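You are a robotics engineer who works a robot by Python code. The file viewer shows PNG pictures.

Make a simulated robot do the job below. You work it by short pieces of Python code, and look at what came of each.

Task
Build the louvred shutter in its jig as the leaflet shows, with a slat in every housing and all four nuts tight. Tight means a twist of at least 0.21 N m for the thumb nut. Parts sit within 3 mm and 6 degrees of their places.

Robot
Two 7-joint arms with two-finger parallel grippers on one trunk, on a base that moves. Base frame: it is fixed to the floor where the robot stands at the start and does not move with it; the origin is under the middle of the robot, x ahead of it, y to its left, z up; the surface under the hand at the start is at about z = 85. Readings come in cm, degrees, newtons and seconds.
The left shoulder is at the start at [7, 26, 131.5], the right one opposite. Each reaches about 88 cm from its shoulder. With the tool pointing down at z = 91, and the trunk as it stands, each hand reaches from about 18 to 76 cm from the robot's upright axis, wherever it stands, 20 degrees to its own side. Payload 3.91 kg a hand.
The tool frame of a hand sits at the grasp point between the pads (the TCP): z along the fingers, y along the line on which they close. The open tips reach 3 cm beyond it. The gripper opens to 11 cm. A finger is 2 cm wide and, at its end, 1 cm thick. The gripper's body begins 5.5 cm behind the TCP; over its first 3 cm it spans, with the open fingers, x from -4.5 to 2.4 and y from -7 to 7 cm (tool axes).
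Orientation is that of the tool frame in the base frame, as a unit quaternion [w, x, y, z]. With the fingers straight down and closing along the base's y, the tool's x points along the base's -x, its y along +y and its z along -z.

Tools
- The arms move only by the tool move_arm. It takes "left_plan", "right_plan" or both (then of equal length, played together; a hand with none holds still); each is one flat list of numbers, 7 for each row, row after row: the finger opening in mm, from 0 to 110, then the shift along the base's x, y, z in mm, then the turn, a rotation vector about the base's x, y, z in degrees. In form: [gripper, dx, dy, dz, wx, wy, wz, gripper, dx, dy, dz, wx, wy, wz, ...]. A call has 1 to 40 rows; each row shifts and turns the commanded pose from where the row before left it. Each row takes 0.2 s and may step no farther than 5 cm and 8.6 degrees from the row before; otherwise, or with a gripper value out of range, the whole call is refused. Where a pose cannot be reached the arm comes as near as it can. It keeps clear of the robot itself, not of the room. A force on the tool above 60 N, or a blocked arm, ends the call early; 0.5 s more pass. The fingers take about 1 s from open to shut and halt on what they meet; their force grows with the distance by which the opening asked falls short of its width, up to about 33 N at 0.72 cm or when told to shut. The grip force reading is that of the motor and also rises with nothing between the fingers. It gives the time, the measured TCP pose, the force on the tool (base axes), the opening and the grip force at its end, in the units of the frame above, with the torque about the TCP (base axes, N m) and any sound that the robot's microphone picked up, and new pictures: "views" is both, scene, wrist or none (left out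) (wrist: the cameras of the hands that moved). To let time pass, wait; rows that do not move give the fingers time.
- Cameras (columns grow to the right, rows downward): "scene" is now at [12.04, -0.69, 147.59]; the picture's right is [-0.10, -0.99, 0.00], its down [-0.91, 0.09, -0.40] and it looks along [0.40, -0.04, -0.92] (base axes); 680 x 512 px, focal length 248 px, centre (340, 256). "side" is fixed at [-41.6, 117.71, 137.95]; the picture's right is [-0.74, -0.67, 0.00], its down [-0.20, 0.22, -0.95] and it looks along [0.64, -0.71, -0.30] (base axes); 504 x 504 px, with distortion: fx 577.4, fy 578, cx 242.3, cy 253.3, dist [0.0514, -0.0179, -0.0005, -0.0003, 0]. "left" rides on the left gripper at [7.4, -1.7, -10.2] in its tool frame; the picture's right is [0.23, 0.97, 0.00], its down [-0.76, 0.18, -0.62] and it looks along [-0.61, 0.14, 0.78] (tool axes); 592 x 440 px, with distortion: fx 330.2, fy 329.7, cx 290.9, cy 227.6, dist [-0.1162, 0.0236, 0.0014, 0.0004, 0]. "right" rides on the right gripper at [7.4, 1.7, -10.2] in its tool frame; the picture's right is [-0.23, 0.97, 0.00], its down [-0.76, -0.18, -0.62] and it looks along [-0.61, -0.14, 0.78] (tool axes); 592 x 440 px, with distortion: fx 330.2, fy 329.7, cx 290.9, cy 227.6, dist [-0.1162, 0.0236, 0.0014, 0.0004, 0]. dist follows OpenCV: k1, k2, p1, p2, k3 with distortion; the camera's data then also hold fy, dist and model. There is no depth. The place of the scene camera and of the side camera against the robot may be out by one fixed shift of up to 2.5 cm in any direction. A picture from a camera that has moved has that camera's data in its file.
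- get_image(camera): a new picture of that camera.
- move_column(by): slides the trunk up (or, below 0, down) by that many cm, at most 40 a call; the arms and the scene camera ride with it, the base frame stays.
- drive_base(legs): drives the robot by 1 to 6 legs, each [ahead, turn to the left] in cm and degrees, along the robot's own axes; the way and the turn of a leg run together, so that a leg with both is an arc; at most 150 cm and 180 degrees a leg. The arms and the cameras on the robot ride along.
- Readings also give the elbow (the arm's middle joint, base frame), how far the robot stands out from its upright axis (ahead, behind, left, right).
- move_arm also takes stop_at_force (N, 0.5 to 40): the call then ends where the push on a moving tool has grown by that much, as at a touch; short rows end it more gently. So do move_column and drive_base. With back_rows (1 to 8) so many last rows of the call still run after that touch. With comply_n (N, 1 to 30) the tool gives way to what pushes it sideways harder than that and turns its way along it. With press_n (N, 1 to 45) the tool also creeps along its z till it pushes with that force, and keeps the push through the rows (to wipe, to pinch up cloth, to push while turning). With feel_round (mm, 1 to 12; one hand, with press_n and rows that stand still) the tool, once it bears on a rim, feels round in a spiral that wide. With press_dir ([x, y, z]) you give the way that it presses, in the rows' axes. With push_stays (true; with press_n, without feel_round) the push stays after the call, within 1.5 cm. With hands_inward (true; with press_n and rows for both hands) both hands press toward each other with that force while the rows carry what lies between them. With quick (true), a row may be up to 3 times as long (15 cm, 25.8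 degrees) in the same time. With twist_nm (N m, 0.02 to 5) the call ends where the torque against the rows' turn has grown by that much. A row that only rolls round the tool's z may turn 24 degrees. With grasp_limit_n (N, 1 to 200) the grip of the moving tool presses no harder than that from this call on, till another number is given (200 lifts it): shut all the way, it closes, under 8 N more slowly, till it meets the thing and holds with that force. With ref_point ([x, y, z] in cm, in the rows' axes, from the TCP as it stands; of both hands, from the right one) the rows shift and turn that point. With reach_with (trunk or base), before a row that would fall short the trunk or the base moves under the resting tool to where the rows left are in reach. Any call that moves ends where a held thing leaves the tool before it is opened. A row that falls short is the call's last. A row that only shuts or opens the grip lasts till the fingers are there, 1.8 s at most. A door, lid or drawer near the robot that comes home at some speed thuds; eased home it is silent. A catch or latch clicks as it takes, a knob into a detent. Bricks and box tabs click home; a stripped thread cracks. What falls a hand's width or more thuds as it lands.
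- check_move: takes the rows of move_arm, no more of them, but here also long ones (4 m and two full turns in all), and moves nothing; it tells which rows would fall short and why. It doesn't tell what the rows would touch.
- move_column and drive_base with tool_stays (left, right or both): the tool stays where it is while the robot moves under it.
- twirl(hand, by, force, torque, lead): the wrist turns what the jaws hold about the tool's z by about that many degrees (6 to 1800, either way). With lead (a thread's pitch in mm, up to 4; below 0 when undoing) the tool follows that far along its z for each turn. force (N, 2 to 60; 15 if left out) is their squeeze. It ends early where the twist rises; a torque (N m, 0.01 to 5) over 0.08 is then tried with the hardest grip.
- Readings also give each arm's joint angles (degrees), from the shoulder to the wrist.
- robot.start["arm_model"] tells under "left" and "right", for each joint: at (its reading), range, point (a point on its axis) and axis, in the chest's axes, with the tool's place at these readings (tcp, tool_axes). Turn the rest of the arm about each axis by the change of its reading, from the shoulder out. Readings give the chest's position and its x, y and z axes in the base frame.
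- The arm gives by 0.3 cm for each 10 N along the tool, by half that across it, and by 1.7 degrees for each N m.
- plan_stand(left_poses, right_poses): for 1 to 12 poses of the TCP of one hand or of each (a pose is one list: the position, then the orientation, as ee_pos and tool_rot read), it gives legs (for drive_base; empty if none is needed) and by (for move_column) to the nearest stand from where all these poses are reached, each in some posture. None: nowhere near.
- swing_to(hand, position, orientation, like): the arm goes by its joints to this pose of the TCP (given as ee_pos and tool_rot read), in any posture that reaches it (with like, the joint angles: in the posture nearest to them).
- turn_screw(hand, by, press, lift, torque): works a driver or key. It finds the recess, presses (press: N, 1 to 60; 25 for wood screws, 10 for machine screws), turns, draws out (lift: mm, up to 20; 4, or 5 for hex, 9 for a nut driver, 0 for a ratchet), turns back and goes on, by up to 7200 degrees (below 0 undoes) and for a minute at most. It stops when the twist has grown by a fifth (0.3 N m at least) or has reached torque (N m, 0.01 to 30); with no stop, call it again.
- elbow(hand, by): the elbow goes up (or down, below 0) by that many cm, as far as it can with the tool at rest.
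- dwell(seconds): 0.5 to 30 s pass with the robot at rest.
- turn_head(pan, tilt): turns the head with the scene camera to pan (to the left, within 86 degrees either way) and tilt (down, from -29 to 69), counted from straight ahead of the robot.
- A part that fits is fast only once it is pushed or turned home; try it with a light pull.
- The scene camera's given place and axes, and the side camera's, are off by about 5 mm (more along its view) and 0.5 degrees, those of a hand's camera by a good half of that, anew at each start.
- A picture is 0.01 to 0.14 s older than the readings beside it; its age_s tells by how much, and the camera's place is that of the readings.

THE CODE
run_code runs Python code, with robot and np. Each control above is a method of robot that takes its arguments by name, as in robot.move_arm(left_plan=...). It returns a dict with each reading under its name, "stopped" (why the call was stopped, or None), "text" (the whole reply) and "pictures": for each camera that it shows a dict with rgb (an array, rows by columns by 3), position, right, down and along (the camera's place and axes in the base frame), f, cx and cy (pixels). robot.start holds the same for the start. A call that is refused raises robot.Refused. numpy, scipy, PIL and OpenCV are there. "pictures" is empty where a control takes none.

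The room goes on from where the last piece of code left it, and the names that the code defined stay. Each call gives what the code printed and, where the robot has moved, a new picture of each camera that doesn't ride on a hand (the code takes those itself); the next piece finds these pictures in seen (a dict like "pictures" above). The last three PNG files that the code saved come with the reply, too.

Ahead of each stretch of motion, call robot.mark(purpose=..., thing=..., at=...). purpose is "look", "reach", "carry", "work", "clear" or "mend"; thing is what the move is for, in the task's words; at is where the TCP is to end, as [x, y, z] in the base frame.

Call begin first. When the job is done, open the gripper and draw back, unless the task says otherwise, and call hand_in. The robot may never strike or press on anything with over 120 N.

Request:
begin()

```text
The code runs in /workdir/runs/start0.
clock: 0.0
left_ee_pos: [49.05, 34.22, 116.3]
left_tool_rot: [0.0, 0.0, 1.0, -0.001]
left_contact_force: [0.7, -0.3, -0.7]
left_wrist_torque: [0.02, -0.03, 0.01]
left_gripper_width: 10.99
left_finger_force: 0.1
left_joint angles: [118.9, 46.2, -111.2, 109.6, -83.6, 18.5, 150.8]
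left_elbow: [32.28, 51.19, 144.37]
right_ee_pos: [31.0, -6.19, 116.0]
right_tool_rot: [0.001, -0.001, 1.0, 0.001]
right_contact_force: [0.1, 0.2, -0.4]
right_wrist_torque: [0.01, -0.03, -0.01]
right_gripper_width: 11.02
right_finger_force: 0.1
right_joint angles: [110.4, 6.6, -83.4, 139.1, -79.9, 19.7, -134.5]
right_elbow: [42.37, -27.18, 145.03]
trunk travel left (down, up): [-82.5, 11.5]
robot x, y, heading: [0.19, 0.11, -0.1]
stands out: [54.2, 28.4, 59.0, 34.8]
chest position: [0.02, 0.06, 131.5]
chest axes: [[1.0, 0.0, -0.0002], [0.0, 1.0, -0.0001], [0.0002, 0.0001, 1.0]]
head pan, tilt: [-5.8, 66.3]
at 0 s; pictures: scene, side
```

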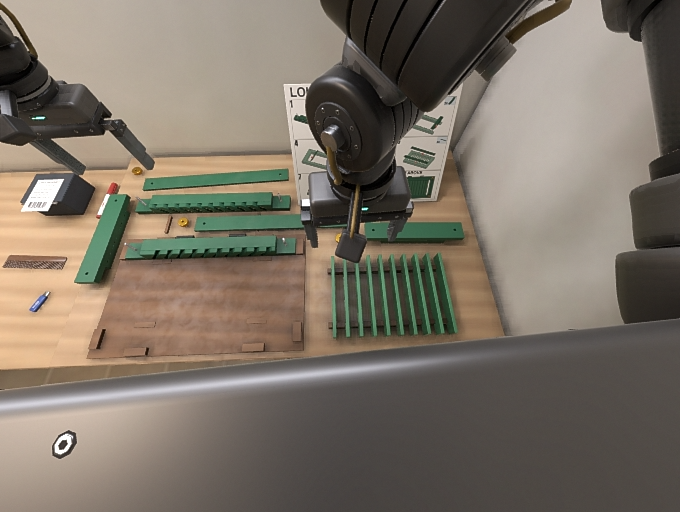

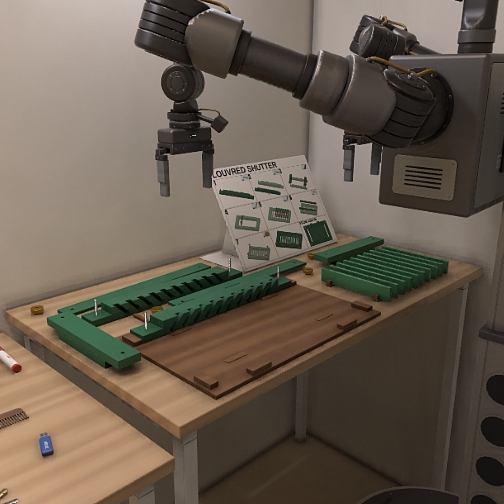

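```python
from PIL import Image
import cv2, json
print(robot.start.keys())
print(robot.start['arm_model'])
P={}
for c in ['scene','side','left','right']:
    r=robot.get_image(camera=c)
    p=r['pictures'][c]
    P[c]=p
    print(c,{k:v for k,v in p.items() if k!='rgb'})
    Image.fromarray(p['rgb']).save(f'{c}0.png')
import os
print(os.getcwd())
print([m for m in dir(robot) if not m.startswith('_')])
```

```text
dict_keys(['stopped', 'text', 'clock', 'left_ee_pos', 'left_tool_rot', 'left_contact_force', 'left_wrist_torque', 'left_gripper_width', 'left_finger_force', 'left_joint angles', 'left_elbow', 'right_ee_pos', 'right_tool_rot', 'right_contact_force', 'right_wrist_torque', 'right_gripper_width', 'right_finger_force', 'right_joint angles', 'right_elbow', 'trunk travel left (down, up)', 'robot x, y, heading', 'stands out', 'chest position', 'chest axes', 'head pan, tilt', 'pictures', 'arm_model'])
{'left': {'at': [118.91, 46.19, -111.24, 109.61, -83.65, 18.54, 150.76], 'range': [[-66.0, 170.0], [-23.0, 147.0], [-147.0, 147.0], [2.0, 144.0], [-84.0, 84.0], [-115.0, 115.0], [-172.0, 172.0]], 'point': [[6.98, 18.76, 0.01], [6.98, 26.0, 0.01], [13.86, 34.19, 3.81], [32.28, 51.3, 12.71], [46.82, 33.01, 11.26], [48.97, 34.21, 3.91], [48.98, 34.21, -1.59]], 'axis': [[0.0, -1.0, -0.0001], [-0.4835, -0.0001, 0.8753], [-0.606, -0.7215, -0.3349], [0.2219, 0.2509, -0.9422], [-0.8273, -0.4631, -0.3181], [-0.4885, 0.8726, 0.0], [-0.0001, -0.0001, 1.0]], 'slides': [False, False, False, False, False, False, False], 'tcp': [48.98, 34.21, -15.09], 'tool_axes': [[-1.0, 0.0001, -0.0001], [0.0001, 1.0, 0.0001], [0.0001, 0.0001, -1.0]]}, 'right': {'at': [110.36, 6.56, -83.4, 139.14, -79.86, 19.67, -134.48], 'range': [[-66.0, 170.0], [-23.0, 147.0], [-147.0, 147.0], [2.0, 144.0], [-84.0,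 84.0], [-115.0, 115.0], [-172.0, 172.0]], 'point': [[6.98, -18.8, 0.01], [6.98, -26.03, 0.0], [17.55, -27.33, 3.93], [42.42, -27.3, 13.55], [29.13, -8.23, 10.76], [30.96, -6.36, 3.47], [30.96, -6.35, -2.03]], 'axis': [[0.0, -1.0, -0.0001], [0.3481, 0.0001, -0.9375], [0.9313, -0.1143, 0.3458], [-0.3581, -0.1143, 0.9267], [0.6595, 0.6716, 0.3377], [-0.7137, 0.7005, 0.0007], [0.0003, 0.0013, -1.0]], 'slides': [False, False, False, False, False, False, False], 'tcp': [30.97, -6.33, -15.53], 'tool_axes': [[-1.0, -0.0003, -0.0003], [-0.0003, 1.0, 0.0013], [0.0003, 0.0013, -1.0]]}}
scene {'position': array([ 12.04,  -0.69, 147.59]), 'right': array([-1.003e-01, -9.950e-01,  2.000e-04]), 'down': array([-0.911 ,  0.0918, -0.4022]), 'along': array([ 0.4001, -0.0405, -0.9156]), 'f': 248.1, 'cx': 340.0, 'cy': 256.0, 'age_s': 0.106}
side {'position': array([-41.6 , 117.71, 137.95]), 'right': array([-0.7434, -0.6689,  0.    ]), 'down': array([-0.2018,  0.2243, -0.9534]), 'along': array([ 0.6377, -0.7088, -0.3017]), 'f': 577.4, 'cx': 242.3, 'cy': 253.3, 'fy': 578.0, 'dist': array([ 0.0514, -0.0179, -0.0005, -0.0003,  0.    ]), 'model': 'radial', 'age_s': 0.104}
left {'position': array([ 41.71,  32.34, 126.55]), 'right': array([-2.262e-01,  9.741e-01, -6.000e-04]), 'down': array([0.7613, 0.1772, 0.6236]), 'along': array([ 0.6076,  0.1407, -0.7817]), 'f': 330.2, 'cx': 290.9, 'cy': 227.6, 'fy': 329.7, 'dist': array([-0.1162,  0.0236,  0.0014,  0.0004,  0.    ]), 'model': 'radial', 'age_s': 0.136}
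right {'position': array([ 23.58,  -4.53, 126.26]), 'right': array([0.2272, 0.9738, 0.0014]), 'down': array([ 0.7621, -0.1787,  0.6223]), 'along': array([ 0.6064, -0.1403, -0.7827]), 'f': 330.2, 'cx': 290.9, 'cy': 227.6, 'fy': 329.7, 'dist': array([-0.1162,  0.0236,  0.0014,  0.0004,  0.    ]), 'model': 'radial', 'age_s': 0.13}
/workdir/runs/start0
['Refused', 'start']
at 0 s; pictures: side0.png, left0.png, right0.png
```

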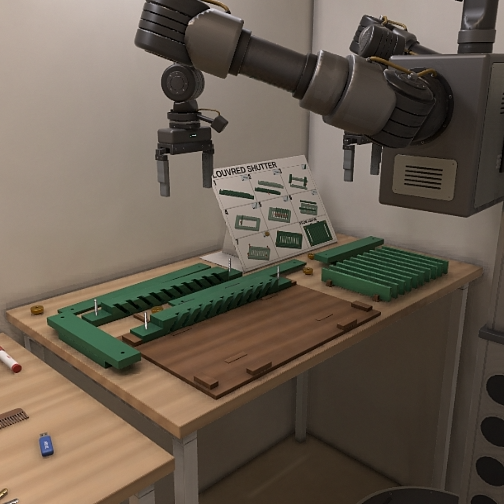

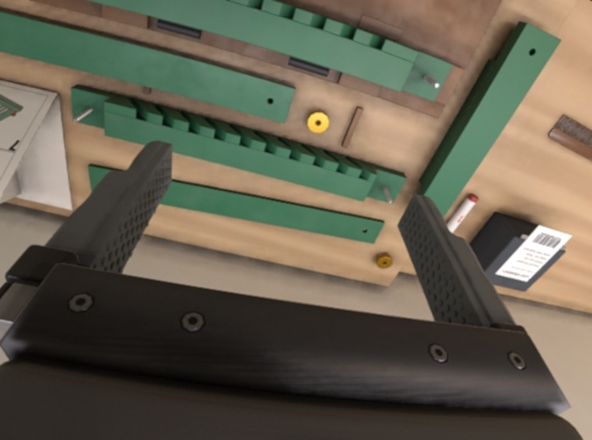

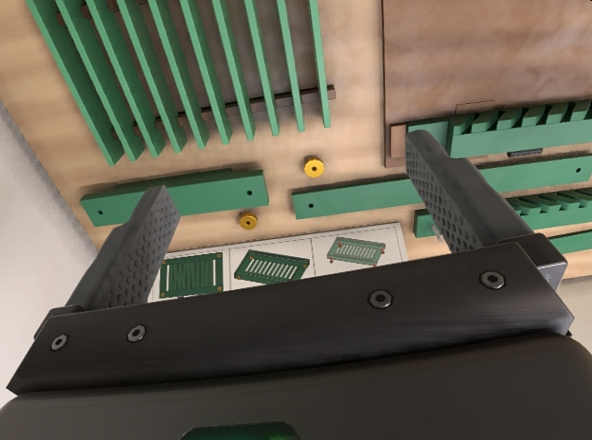

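```python
def crop(p,box,s,name,rot=0):
    im=Image.fromarray(p['rgb'] if isinstance(p,dict) else p).crop(box)
    im=im.resize((int(im.width*s),int(im.height*s)),Image.BICUBIC)
    if rot: im=im.rotate(rot,expand=True)
    im.save(name)
def avg(cam,n=6):
    ps=[robot.get_image(camera=cam)['pictures'][cam] for i in range(n)]
    p=dict(ps[-1]); p['rgb']=np.mean([q['rgb'].astype(float) for q in ps],axis=0).round().astype(np.uint8)
    return p
for c in P: P[c]=avg(c,4)
crop(P['side'],(200,145,345,280),8,'a.png')
crop(P['side'],(20,225,460,410),3,'b.png')
crop(P['scene'],(60,70,500,370),3,'c.png')
```

```text
at 0 s; pictures: a.png, b.png, c.png
```

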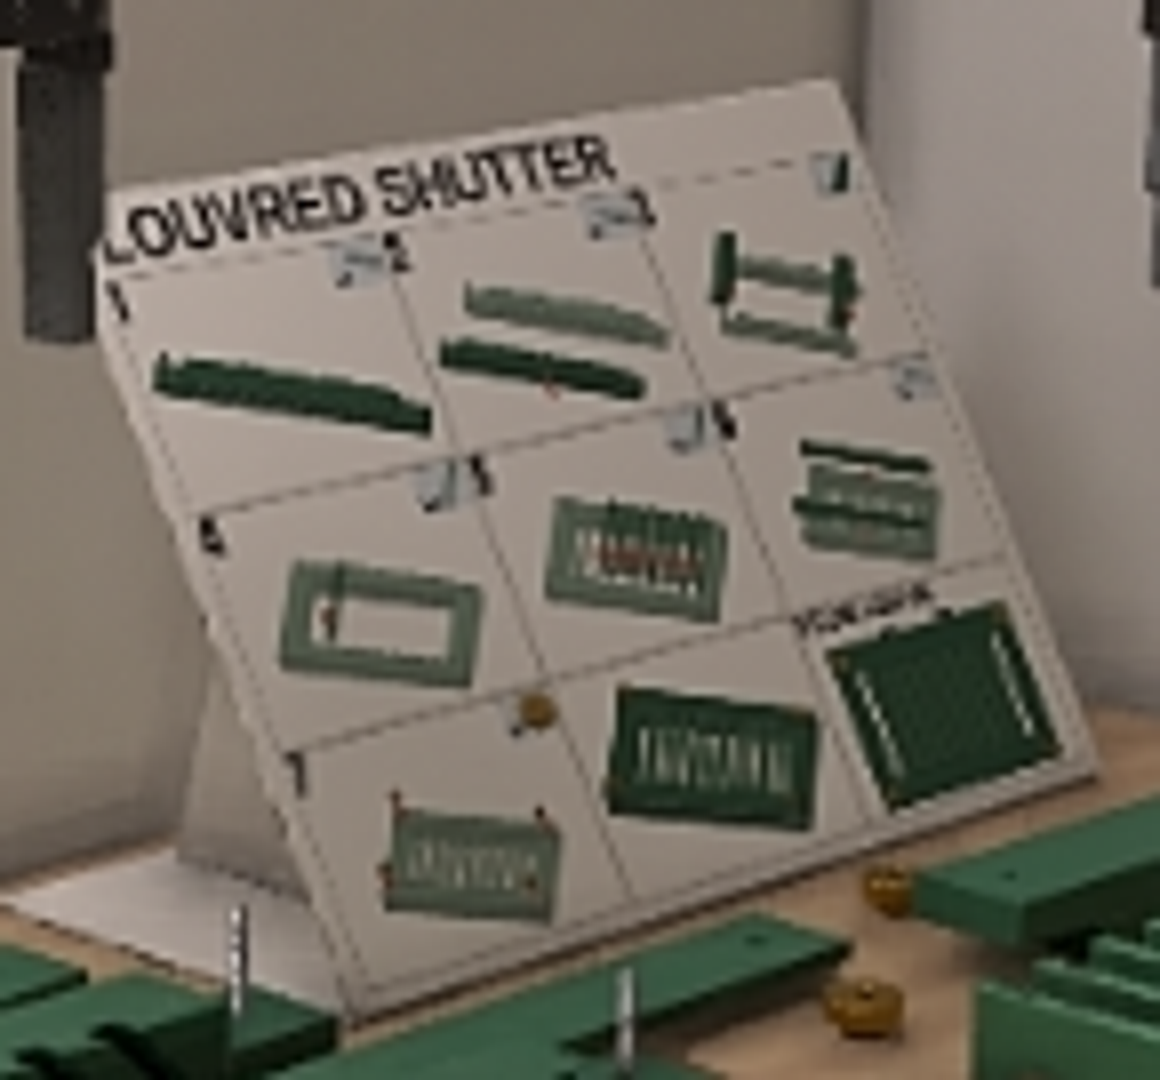

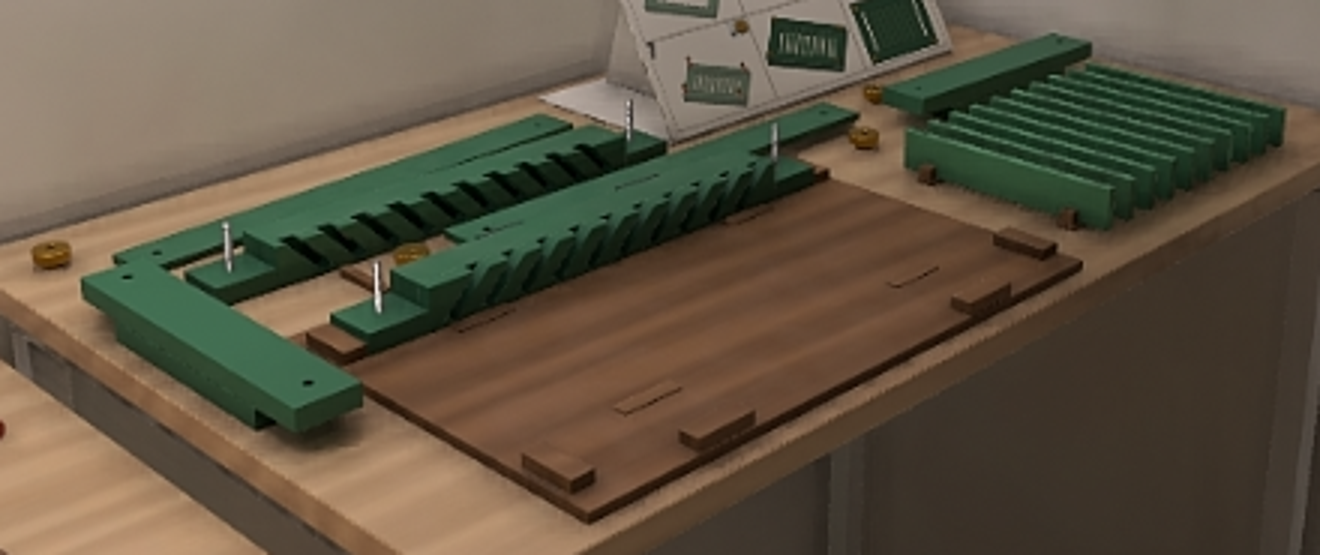

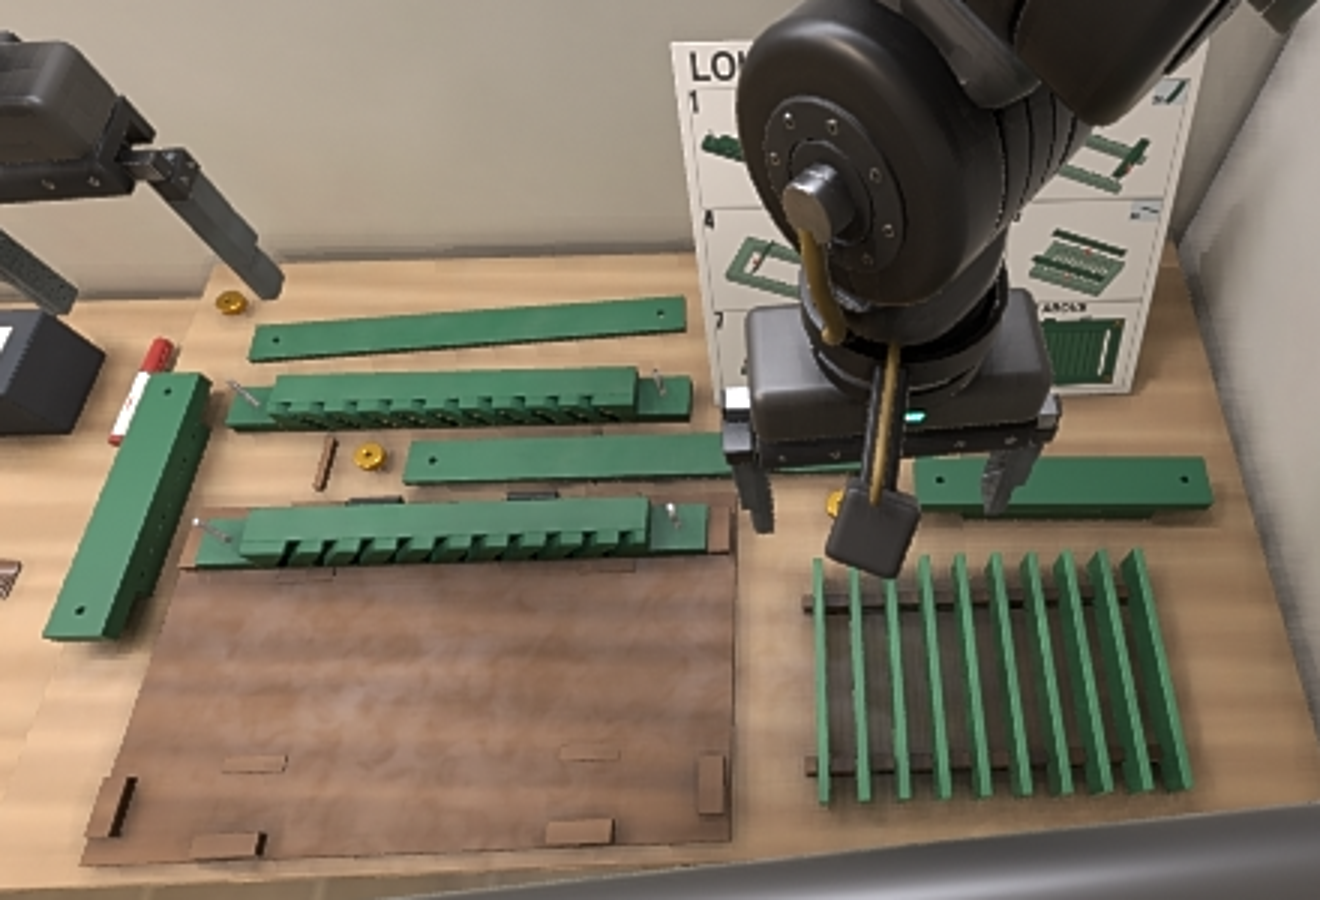

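```python
from scipy.spatial.transform import Rotation as Rot
from scipy.optimize import least_squares
def camR(p): return np.array([p['right'],p['down'],p['along']],float)
def KD(p):
    K=np.array([[p['f'],0,p['cx']],[0,p.get('fy',p['f']),p['cy']],[0,0,1]],float)
    D=np.array(p.get('dist',np.zeros(5)),float)
    return K,D
def proj(p,X):
    X=np.asarray(X,float); sh=X.shape[:-1]
    c=(X.reshape(-1,3)-p['position'])@camR(p).T
    K,D=KD(p)
    x=c[:,0]/c[:,2]; y=c[:,1]/c[:,2]; r2=x*x+y*y
    k=1+D[0]*r2+D[1]*r2**2+D[4]*r2**3
    xd=x*k+2*D[2]*x*y+D[3]*(r2+2*x*x); yd=y*k+D[2]*(r2+2*y*y)+2*D[3]*x*y
    o=np.stack([K[0,0]*xd+K[0,2],K[1,1]*yd+K[1,2]],-1)
    o[c[:,2]<=0.1]=-1e4
    return o.reshape(sh+(2,))
def ray(p,uv):
    K,D=KD(p)
    u=cv2.undistortPointsIter(np.array(uv,float).reshape(-1,1,2),K,D,None,None,(3,50,1e-10)).reshape(2)
    d=np.array([u[0],u[1],1])@camR(p)
    return d/np.linalg.norm(d)
def onz(p,uv,z):
    d=ray(p,uv); o=np.array(p['position'],float)
    return o+d*(z-o[2])/d[2]
def tri(*obs):
    A=np.zeros((3,3));b=np.zeros(3)
    for p,uv in obs:
        d=ray(p,uv);M=np.eye(3)-np.outer(d,d);A+=M;b+=M@p['position']
    X=np.linalg.solve(A,b)
    return X,[np.round(proj(p,X)-uv,1) for p,uv in obs]
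def ortho(p,z,xr,yr,s=20,name=None,grid=5):
    # picture: up=+x, left=+y
    xs=np.arange(xr[1],xr[0],-1/s); ys=np.arange(yr[1],yr[0],-1/s)
    X=np.stack(list(np.meshgrid(xs,ys,indexing='ij'))+[np.full((len(xs),len(ys)),z)],-1)
    uv=proj(p,X).astype(np.float32)
    im=cv2.remap(p['rgb'],uv[...,0],uv[...,1],cv2.INTER_CUBIC)
    if grid:
        ov=im.copy()
        for x in np.arange(np.ceil(xr[0]/grid)*grid,xr[1],grid):
            r=int(round((xr[1]-x)*s)); cv2.line(ov,(0,r),(im.shape[1],r),(255,255,0),1); cv2.putText(im,f'{x:g}',(2,r-2),0,0.45,(255,255,255),1);cv2.putText(ov,f'{x:g}',(2,r-2),0,0.45,(255,255,255),1)
        for y in np.arange(np.ceil(yr[0]/grid)*grid,yr[1],grid):
            c=int(round((yr[1]-y)*s)); cv2.line(ov,(c,0),(c,im.shape[0]),(255,255,0),1); cv2.putText(im,f'{y:g}',(c+2,12),0,0.45,(255,255,255),1);cv2.putText(ov,f'{y:g}',(c+2,12),0,0.45,(255,255,255),1)
        im=cv2.addWeighted(im,0.7,ov,0.3,0)
    if name: Image.fromarray(im).save(name)
    return im
def zoom(p,box,s,name=None,step=10,pts=None,lines=None,gain=1.0):
    # enlarged crop with pixel ticks; pixel centres at integers
    x0,y0,x1,y1=box
    M=np.array([[s,0,-x0*s],[0,s,-y0*s]],float)
    im=cv2.warpAffine(p['rgb'],M,(int((x1-x0)*s),int((y1-y0)*s)),flags=cv2.INTER_CUBIC)
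    if gain!=1: im=(255*np.clip(im/255.,0,1)**(1/gain)).astype(np.uint8)
    if step:
        for u in range(int(np.ceil(x0/step)*step),x1,step):
            c=int((u-x0)*s); cv2.line(im,(c,0),(c,8),(255,255,0),1); cv2.putText(im,str(u),(c-10,20),0,0.4,(255,255,0),1)
        for v in range(int(np.ceil(y0/step)*step),y1,step):
            c=int((v-y0)*s); cv2.line(im,(0,c),(8,c),(255,255,0),1); cv2.putText(im,str(v),(10,c+4),0,0.4,(255,255,0),1)
    if lines is not None:
        for a,b in lines:
            L=np.linspace(a,b,12); uv=proj(p,L)
            if np.abs(uv).max()>3000: continue
            q=((uv-[x0,y0])*s*16).astype(np.int32)
            cv2.polylines(im,[q],False,(255,0,255),1,cv2.LINE_AA,4)
    if pts is not None:
        for X in pts:
            uv=proj(p,X); q=((uv-[x0,y0])*s).round().astype(int)
            cv2.drawMarker(im,tuple(int(t) for t in q),(255,0,0),cv2.MARKER_CROSS,9,1)
    if name: Image.fromarray(im).save(name)
    return im
P0=dict(P)
zoom(P['left'],(40,0,592,290),2.8,'a.png',20)
zoom(P['right'],(10,0,592,310),2.6,'b.png',20)
ortho(P['scene'],85,(10,80),(-50,65),13,'c.png');
```

```text
at 0 s; pictures: a.png, b.png, c.png
```

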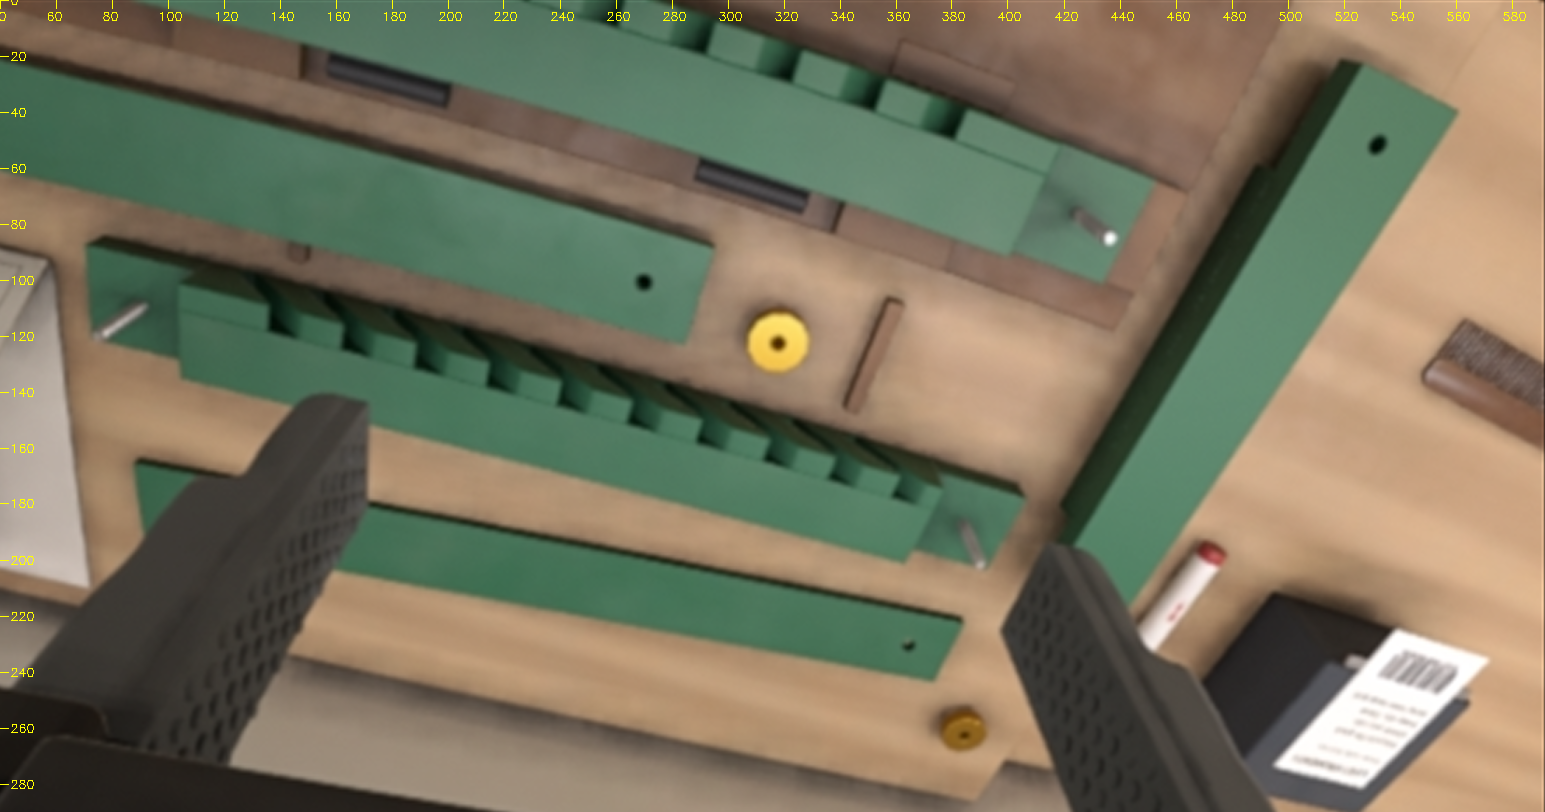

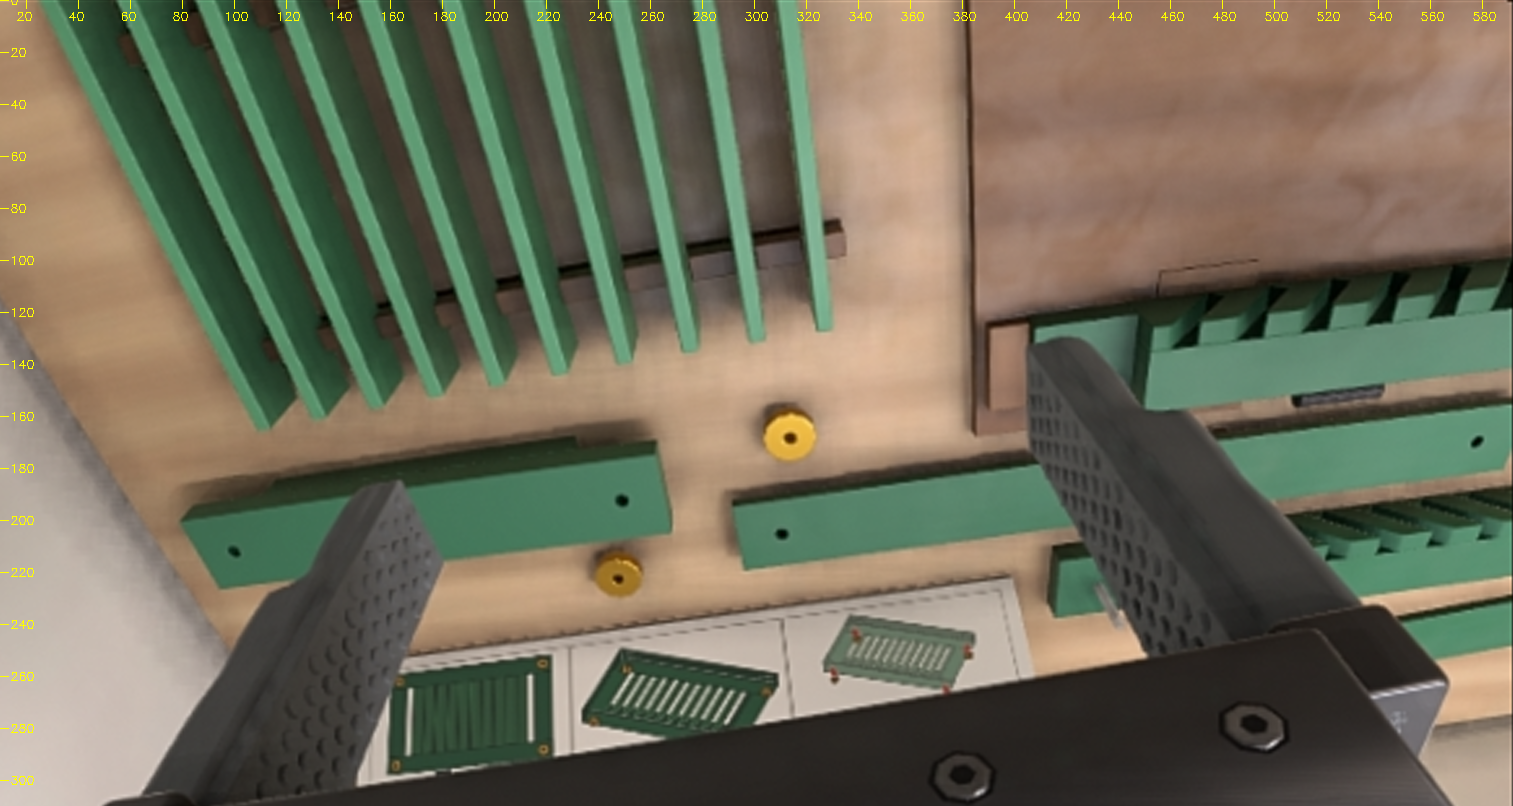

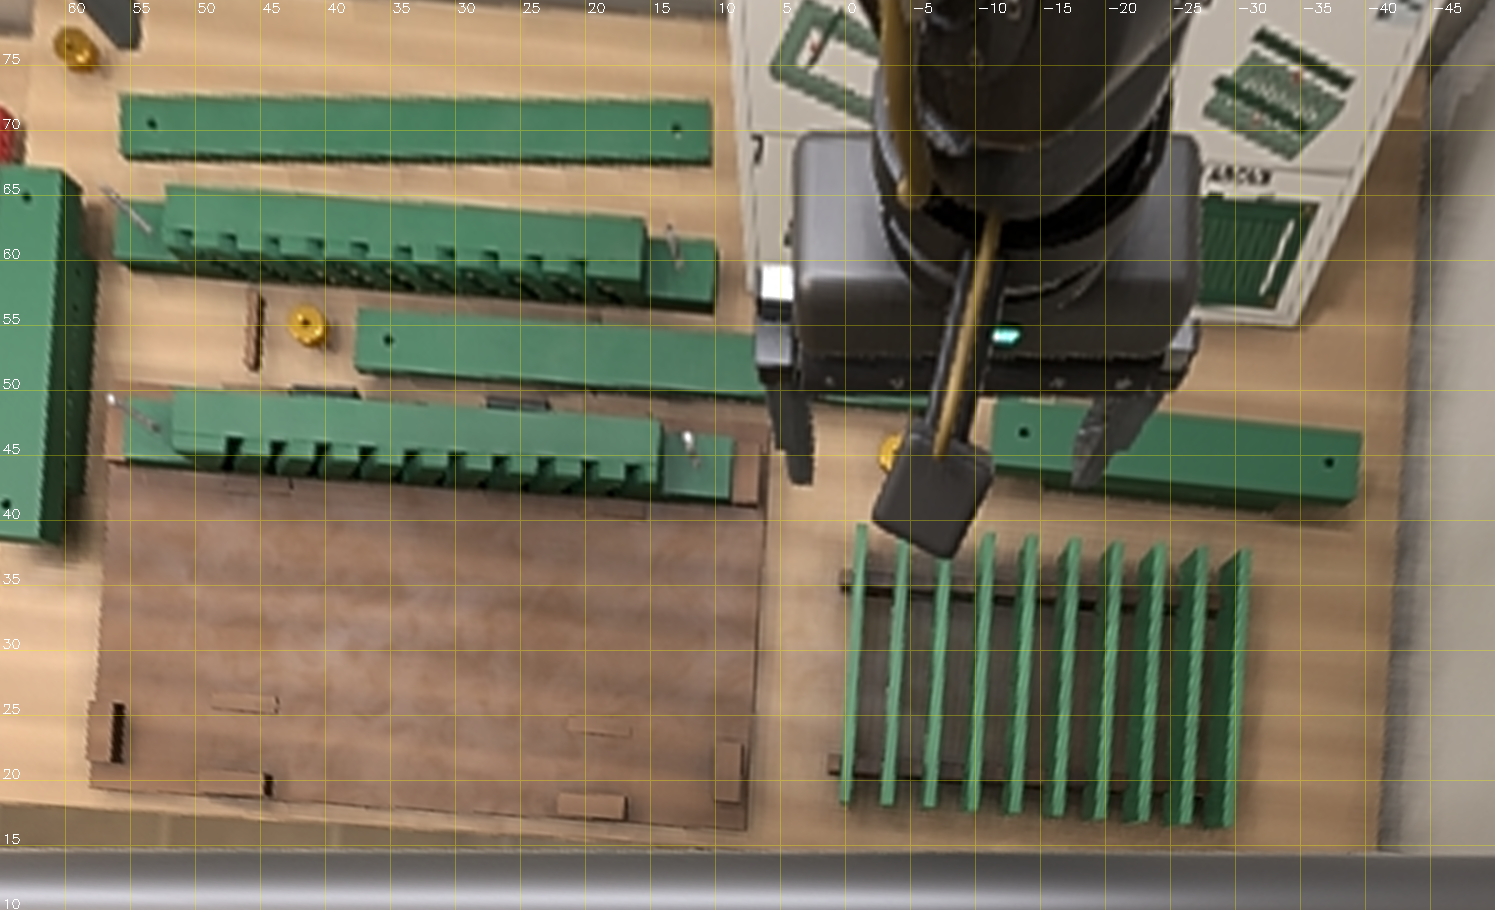

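```python
for c in P: P[c]=avg(c,10)
P0=dict(P)
zoom(P['scene'],(70,160,310,290),6.5,'a.png',10)
zoom(P['scene'],(290,200,490,360),7,'b.png',10)
zoom(P['side'],(25,250,245,405),7,'c.png',10,gain=1.4);
```

```text
at 0 s; pictures: a.png, b.png, c.png
```

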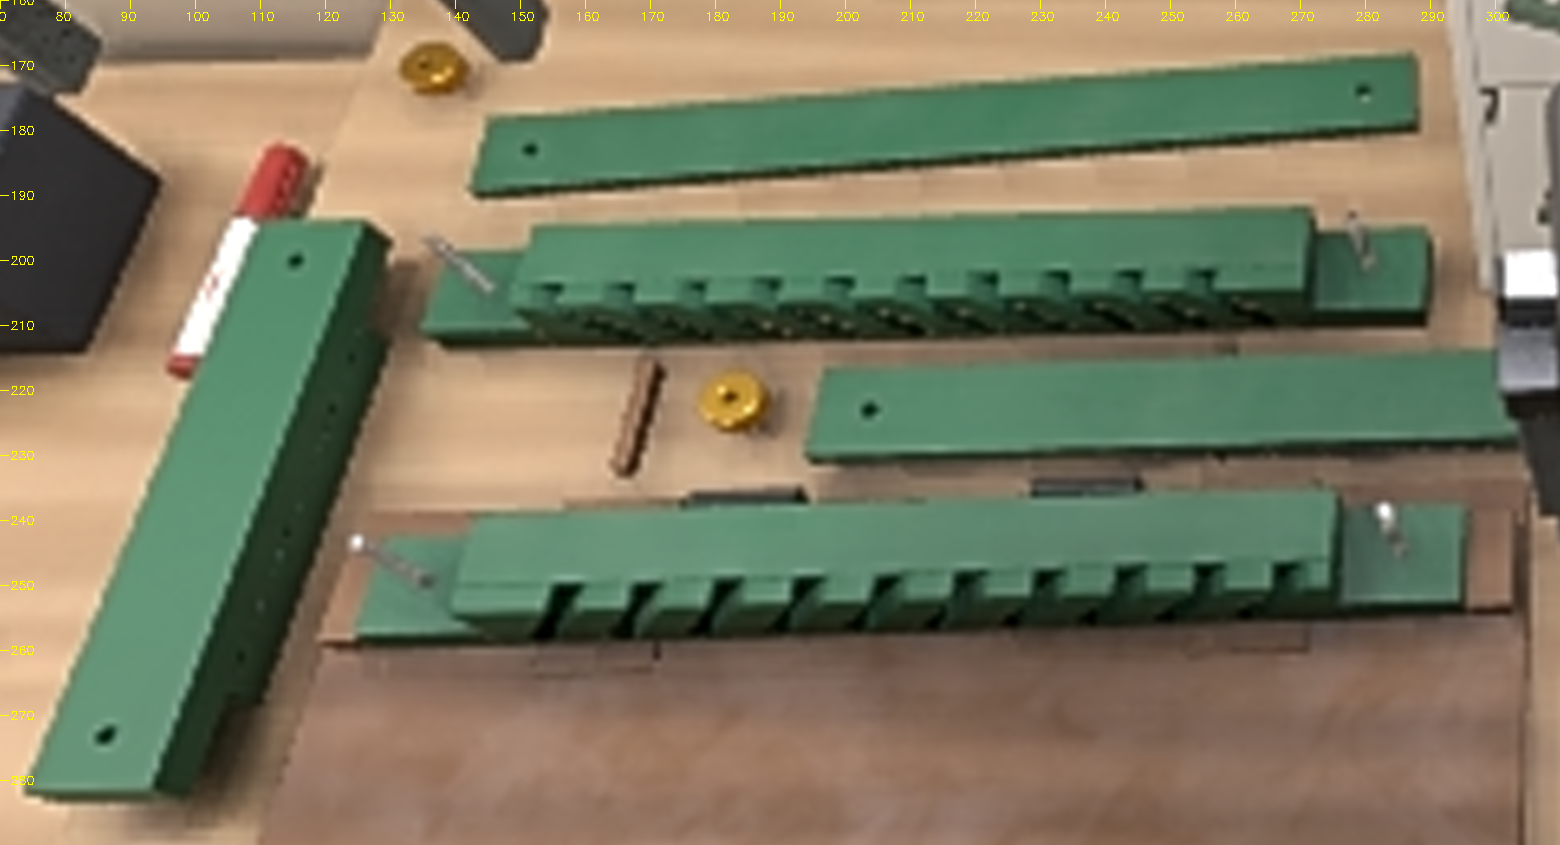

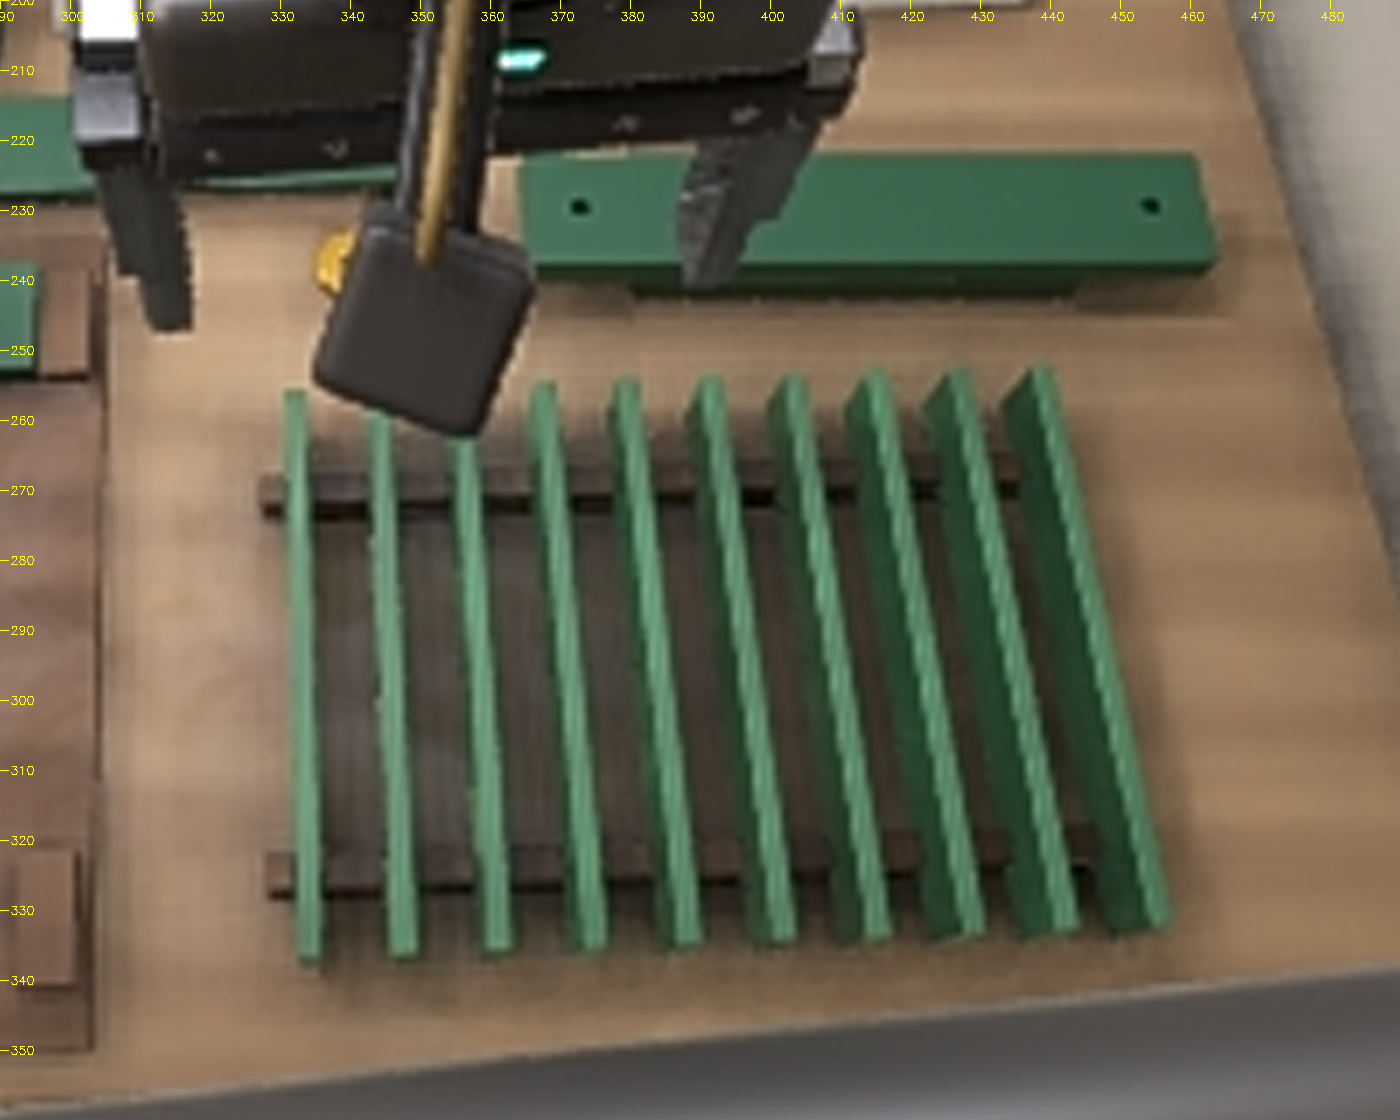

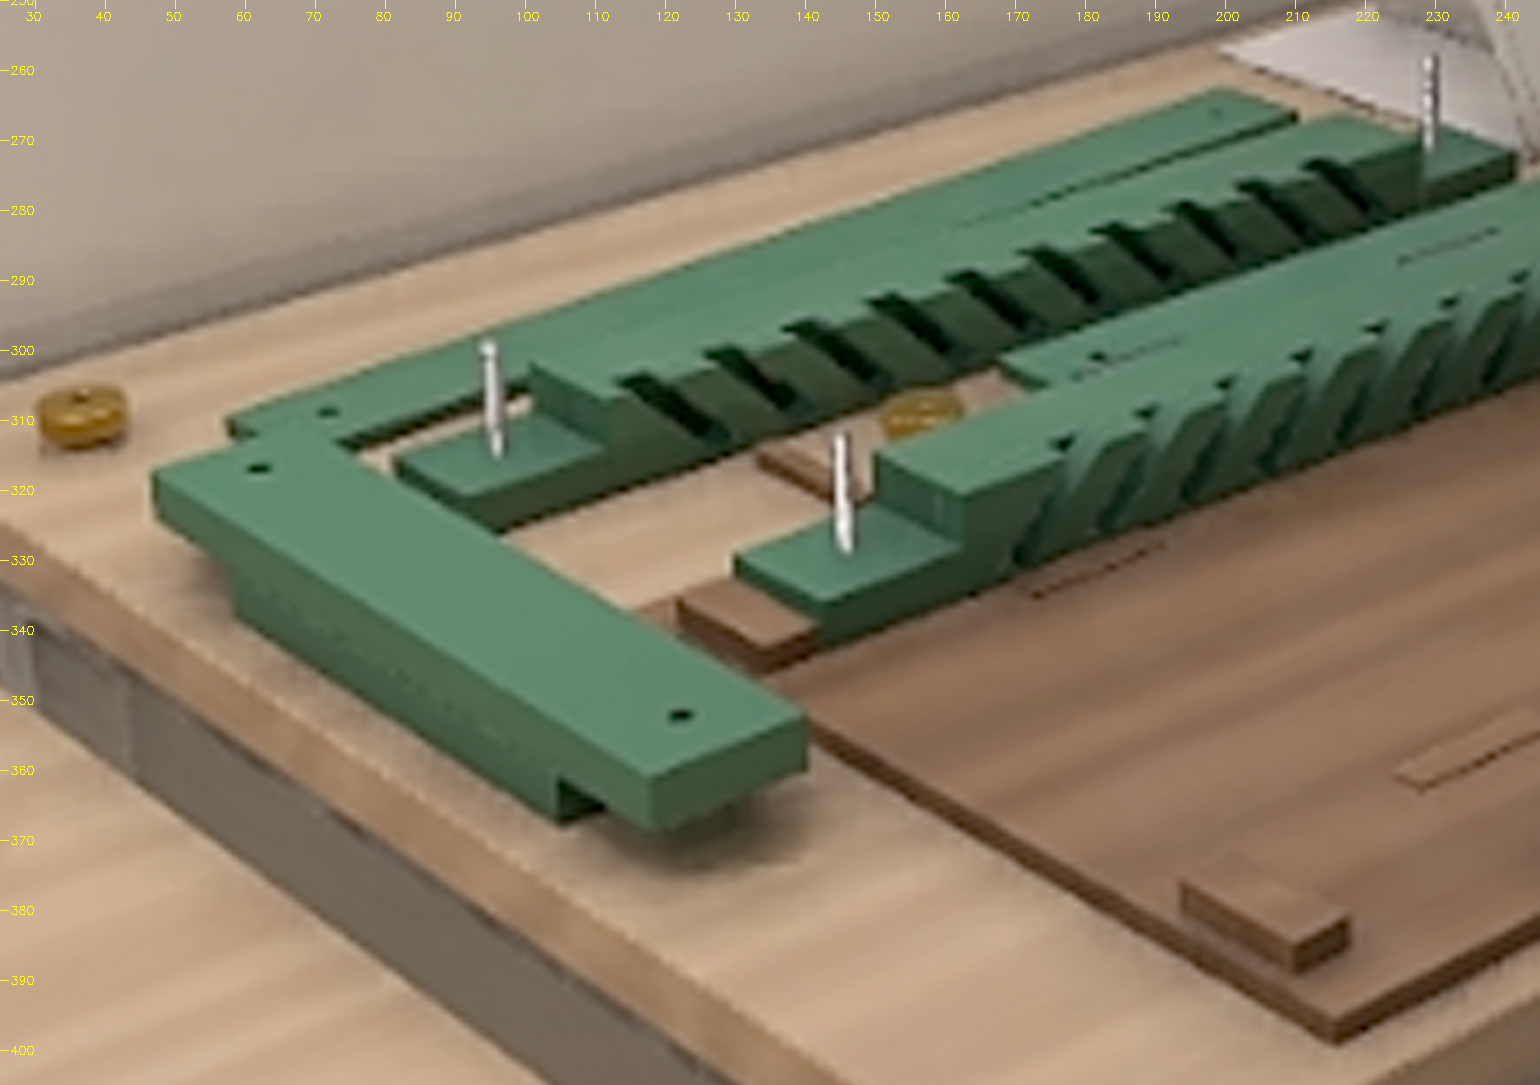

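```python
zoom(P['side'],(215,225,460,385),6.4,'a.png',10,gain=1.4)
zoom(P['scene'],(80,225,320,365),6.5,'b.png',10)
zoom(P['left'],(220,0,470,150),6.3,'c.png',10);
```

```text
at 0 s; pictures: a.png, b.png, c.png
```

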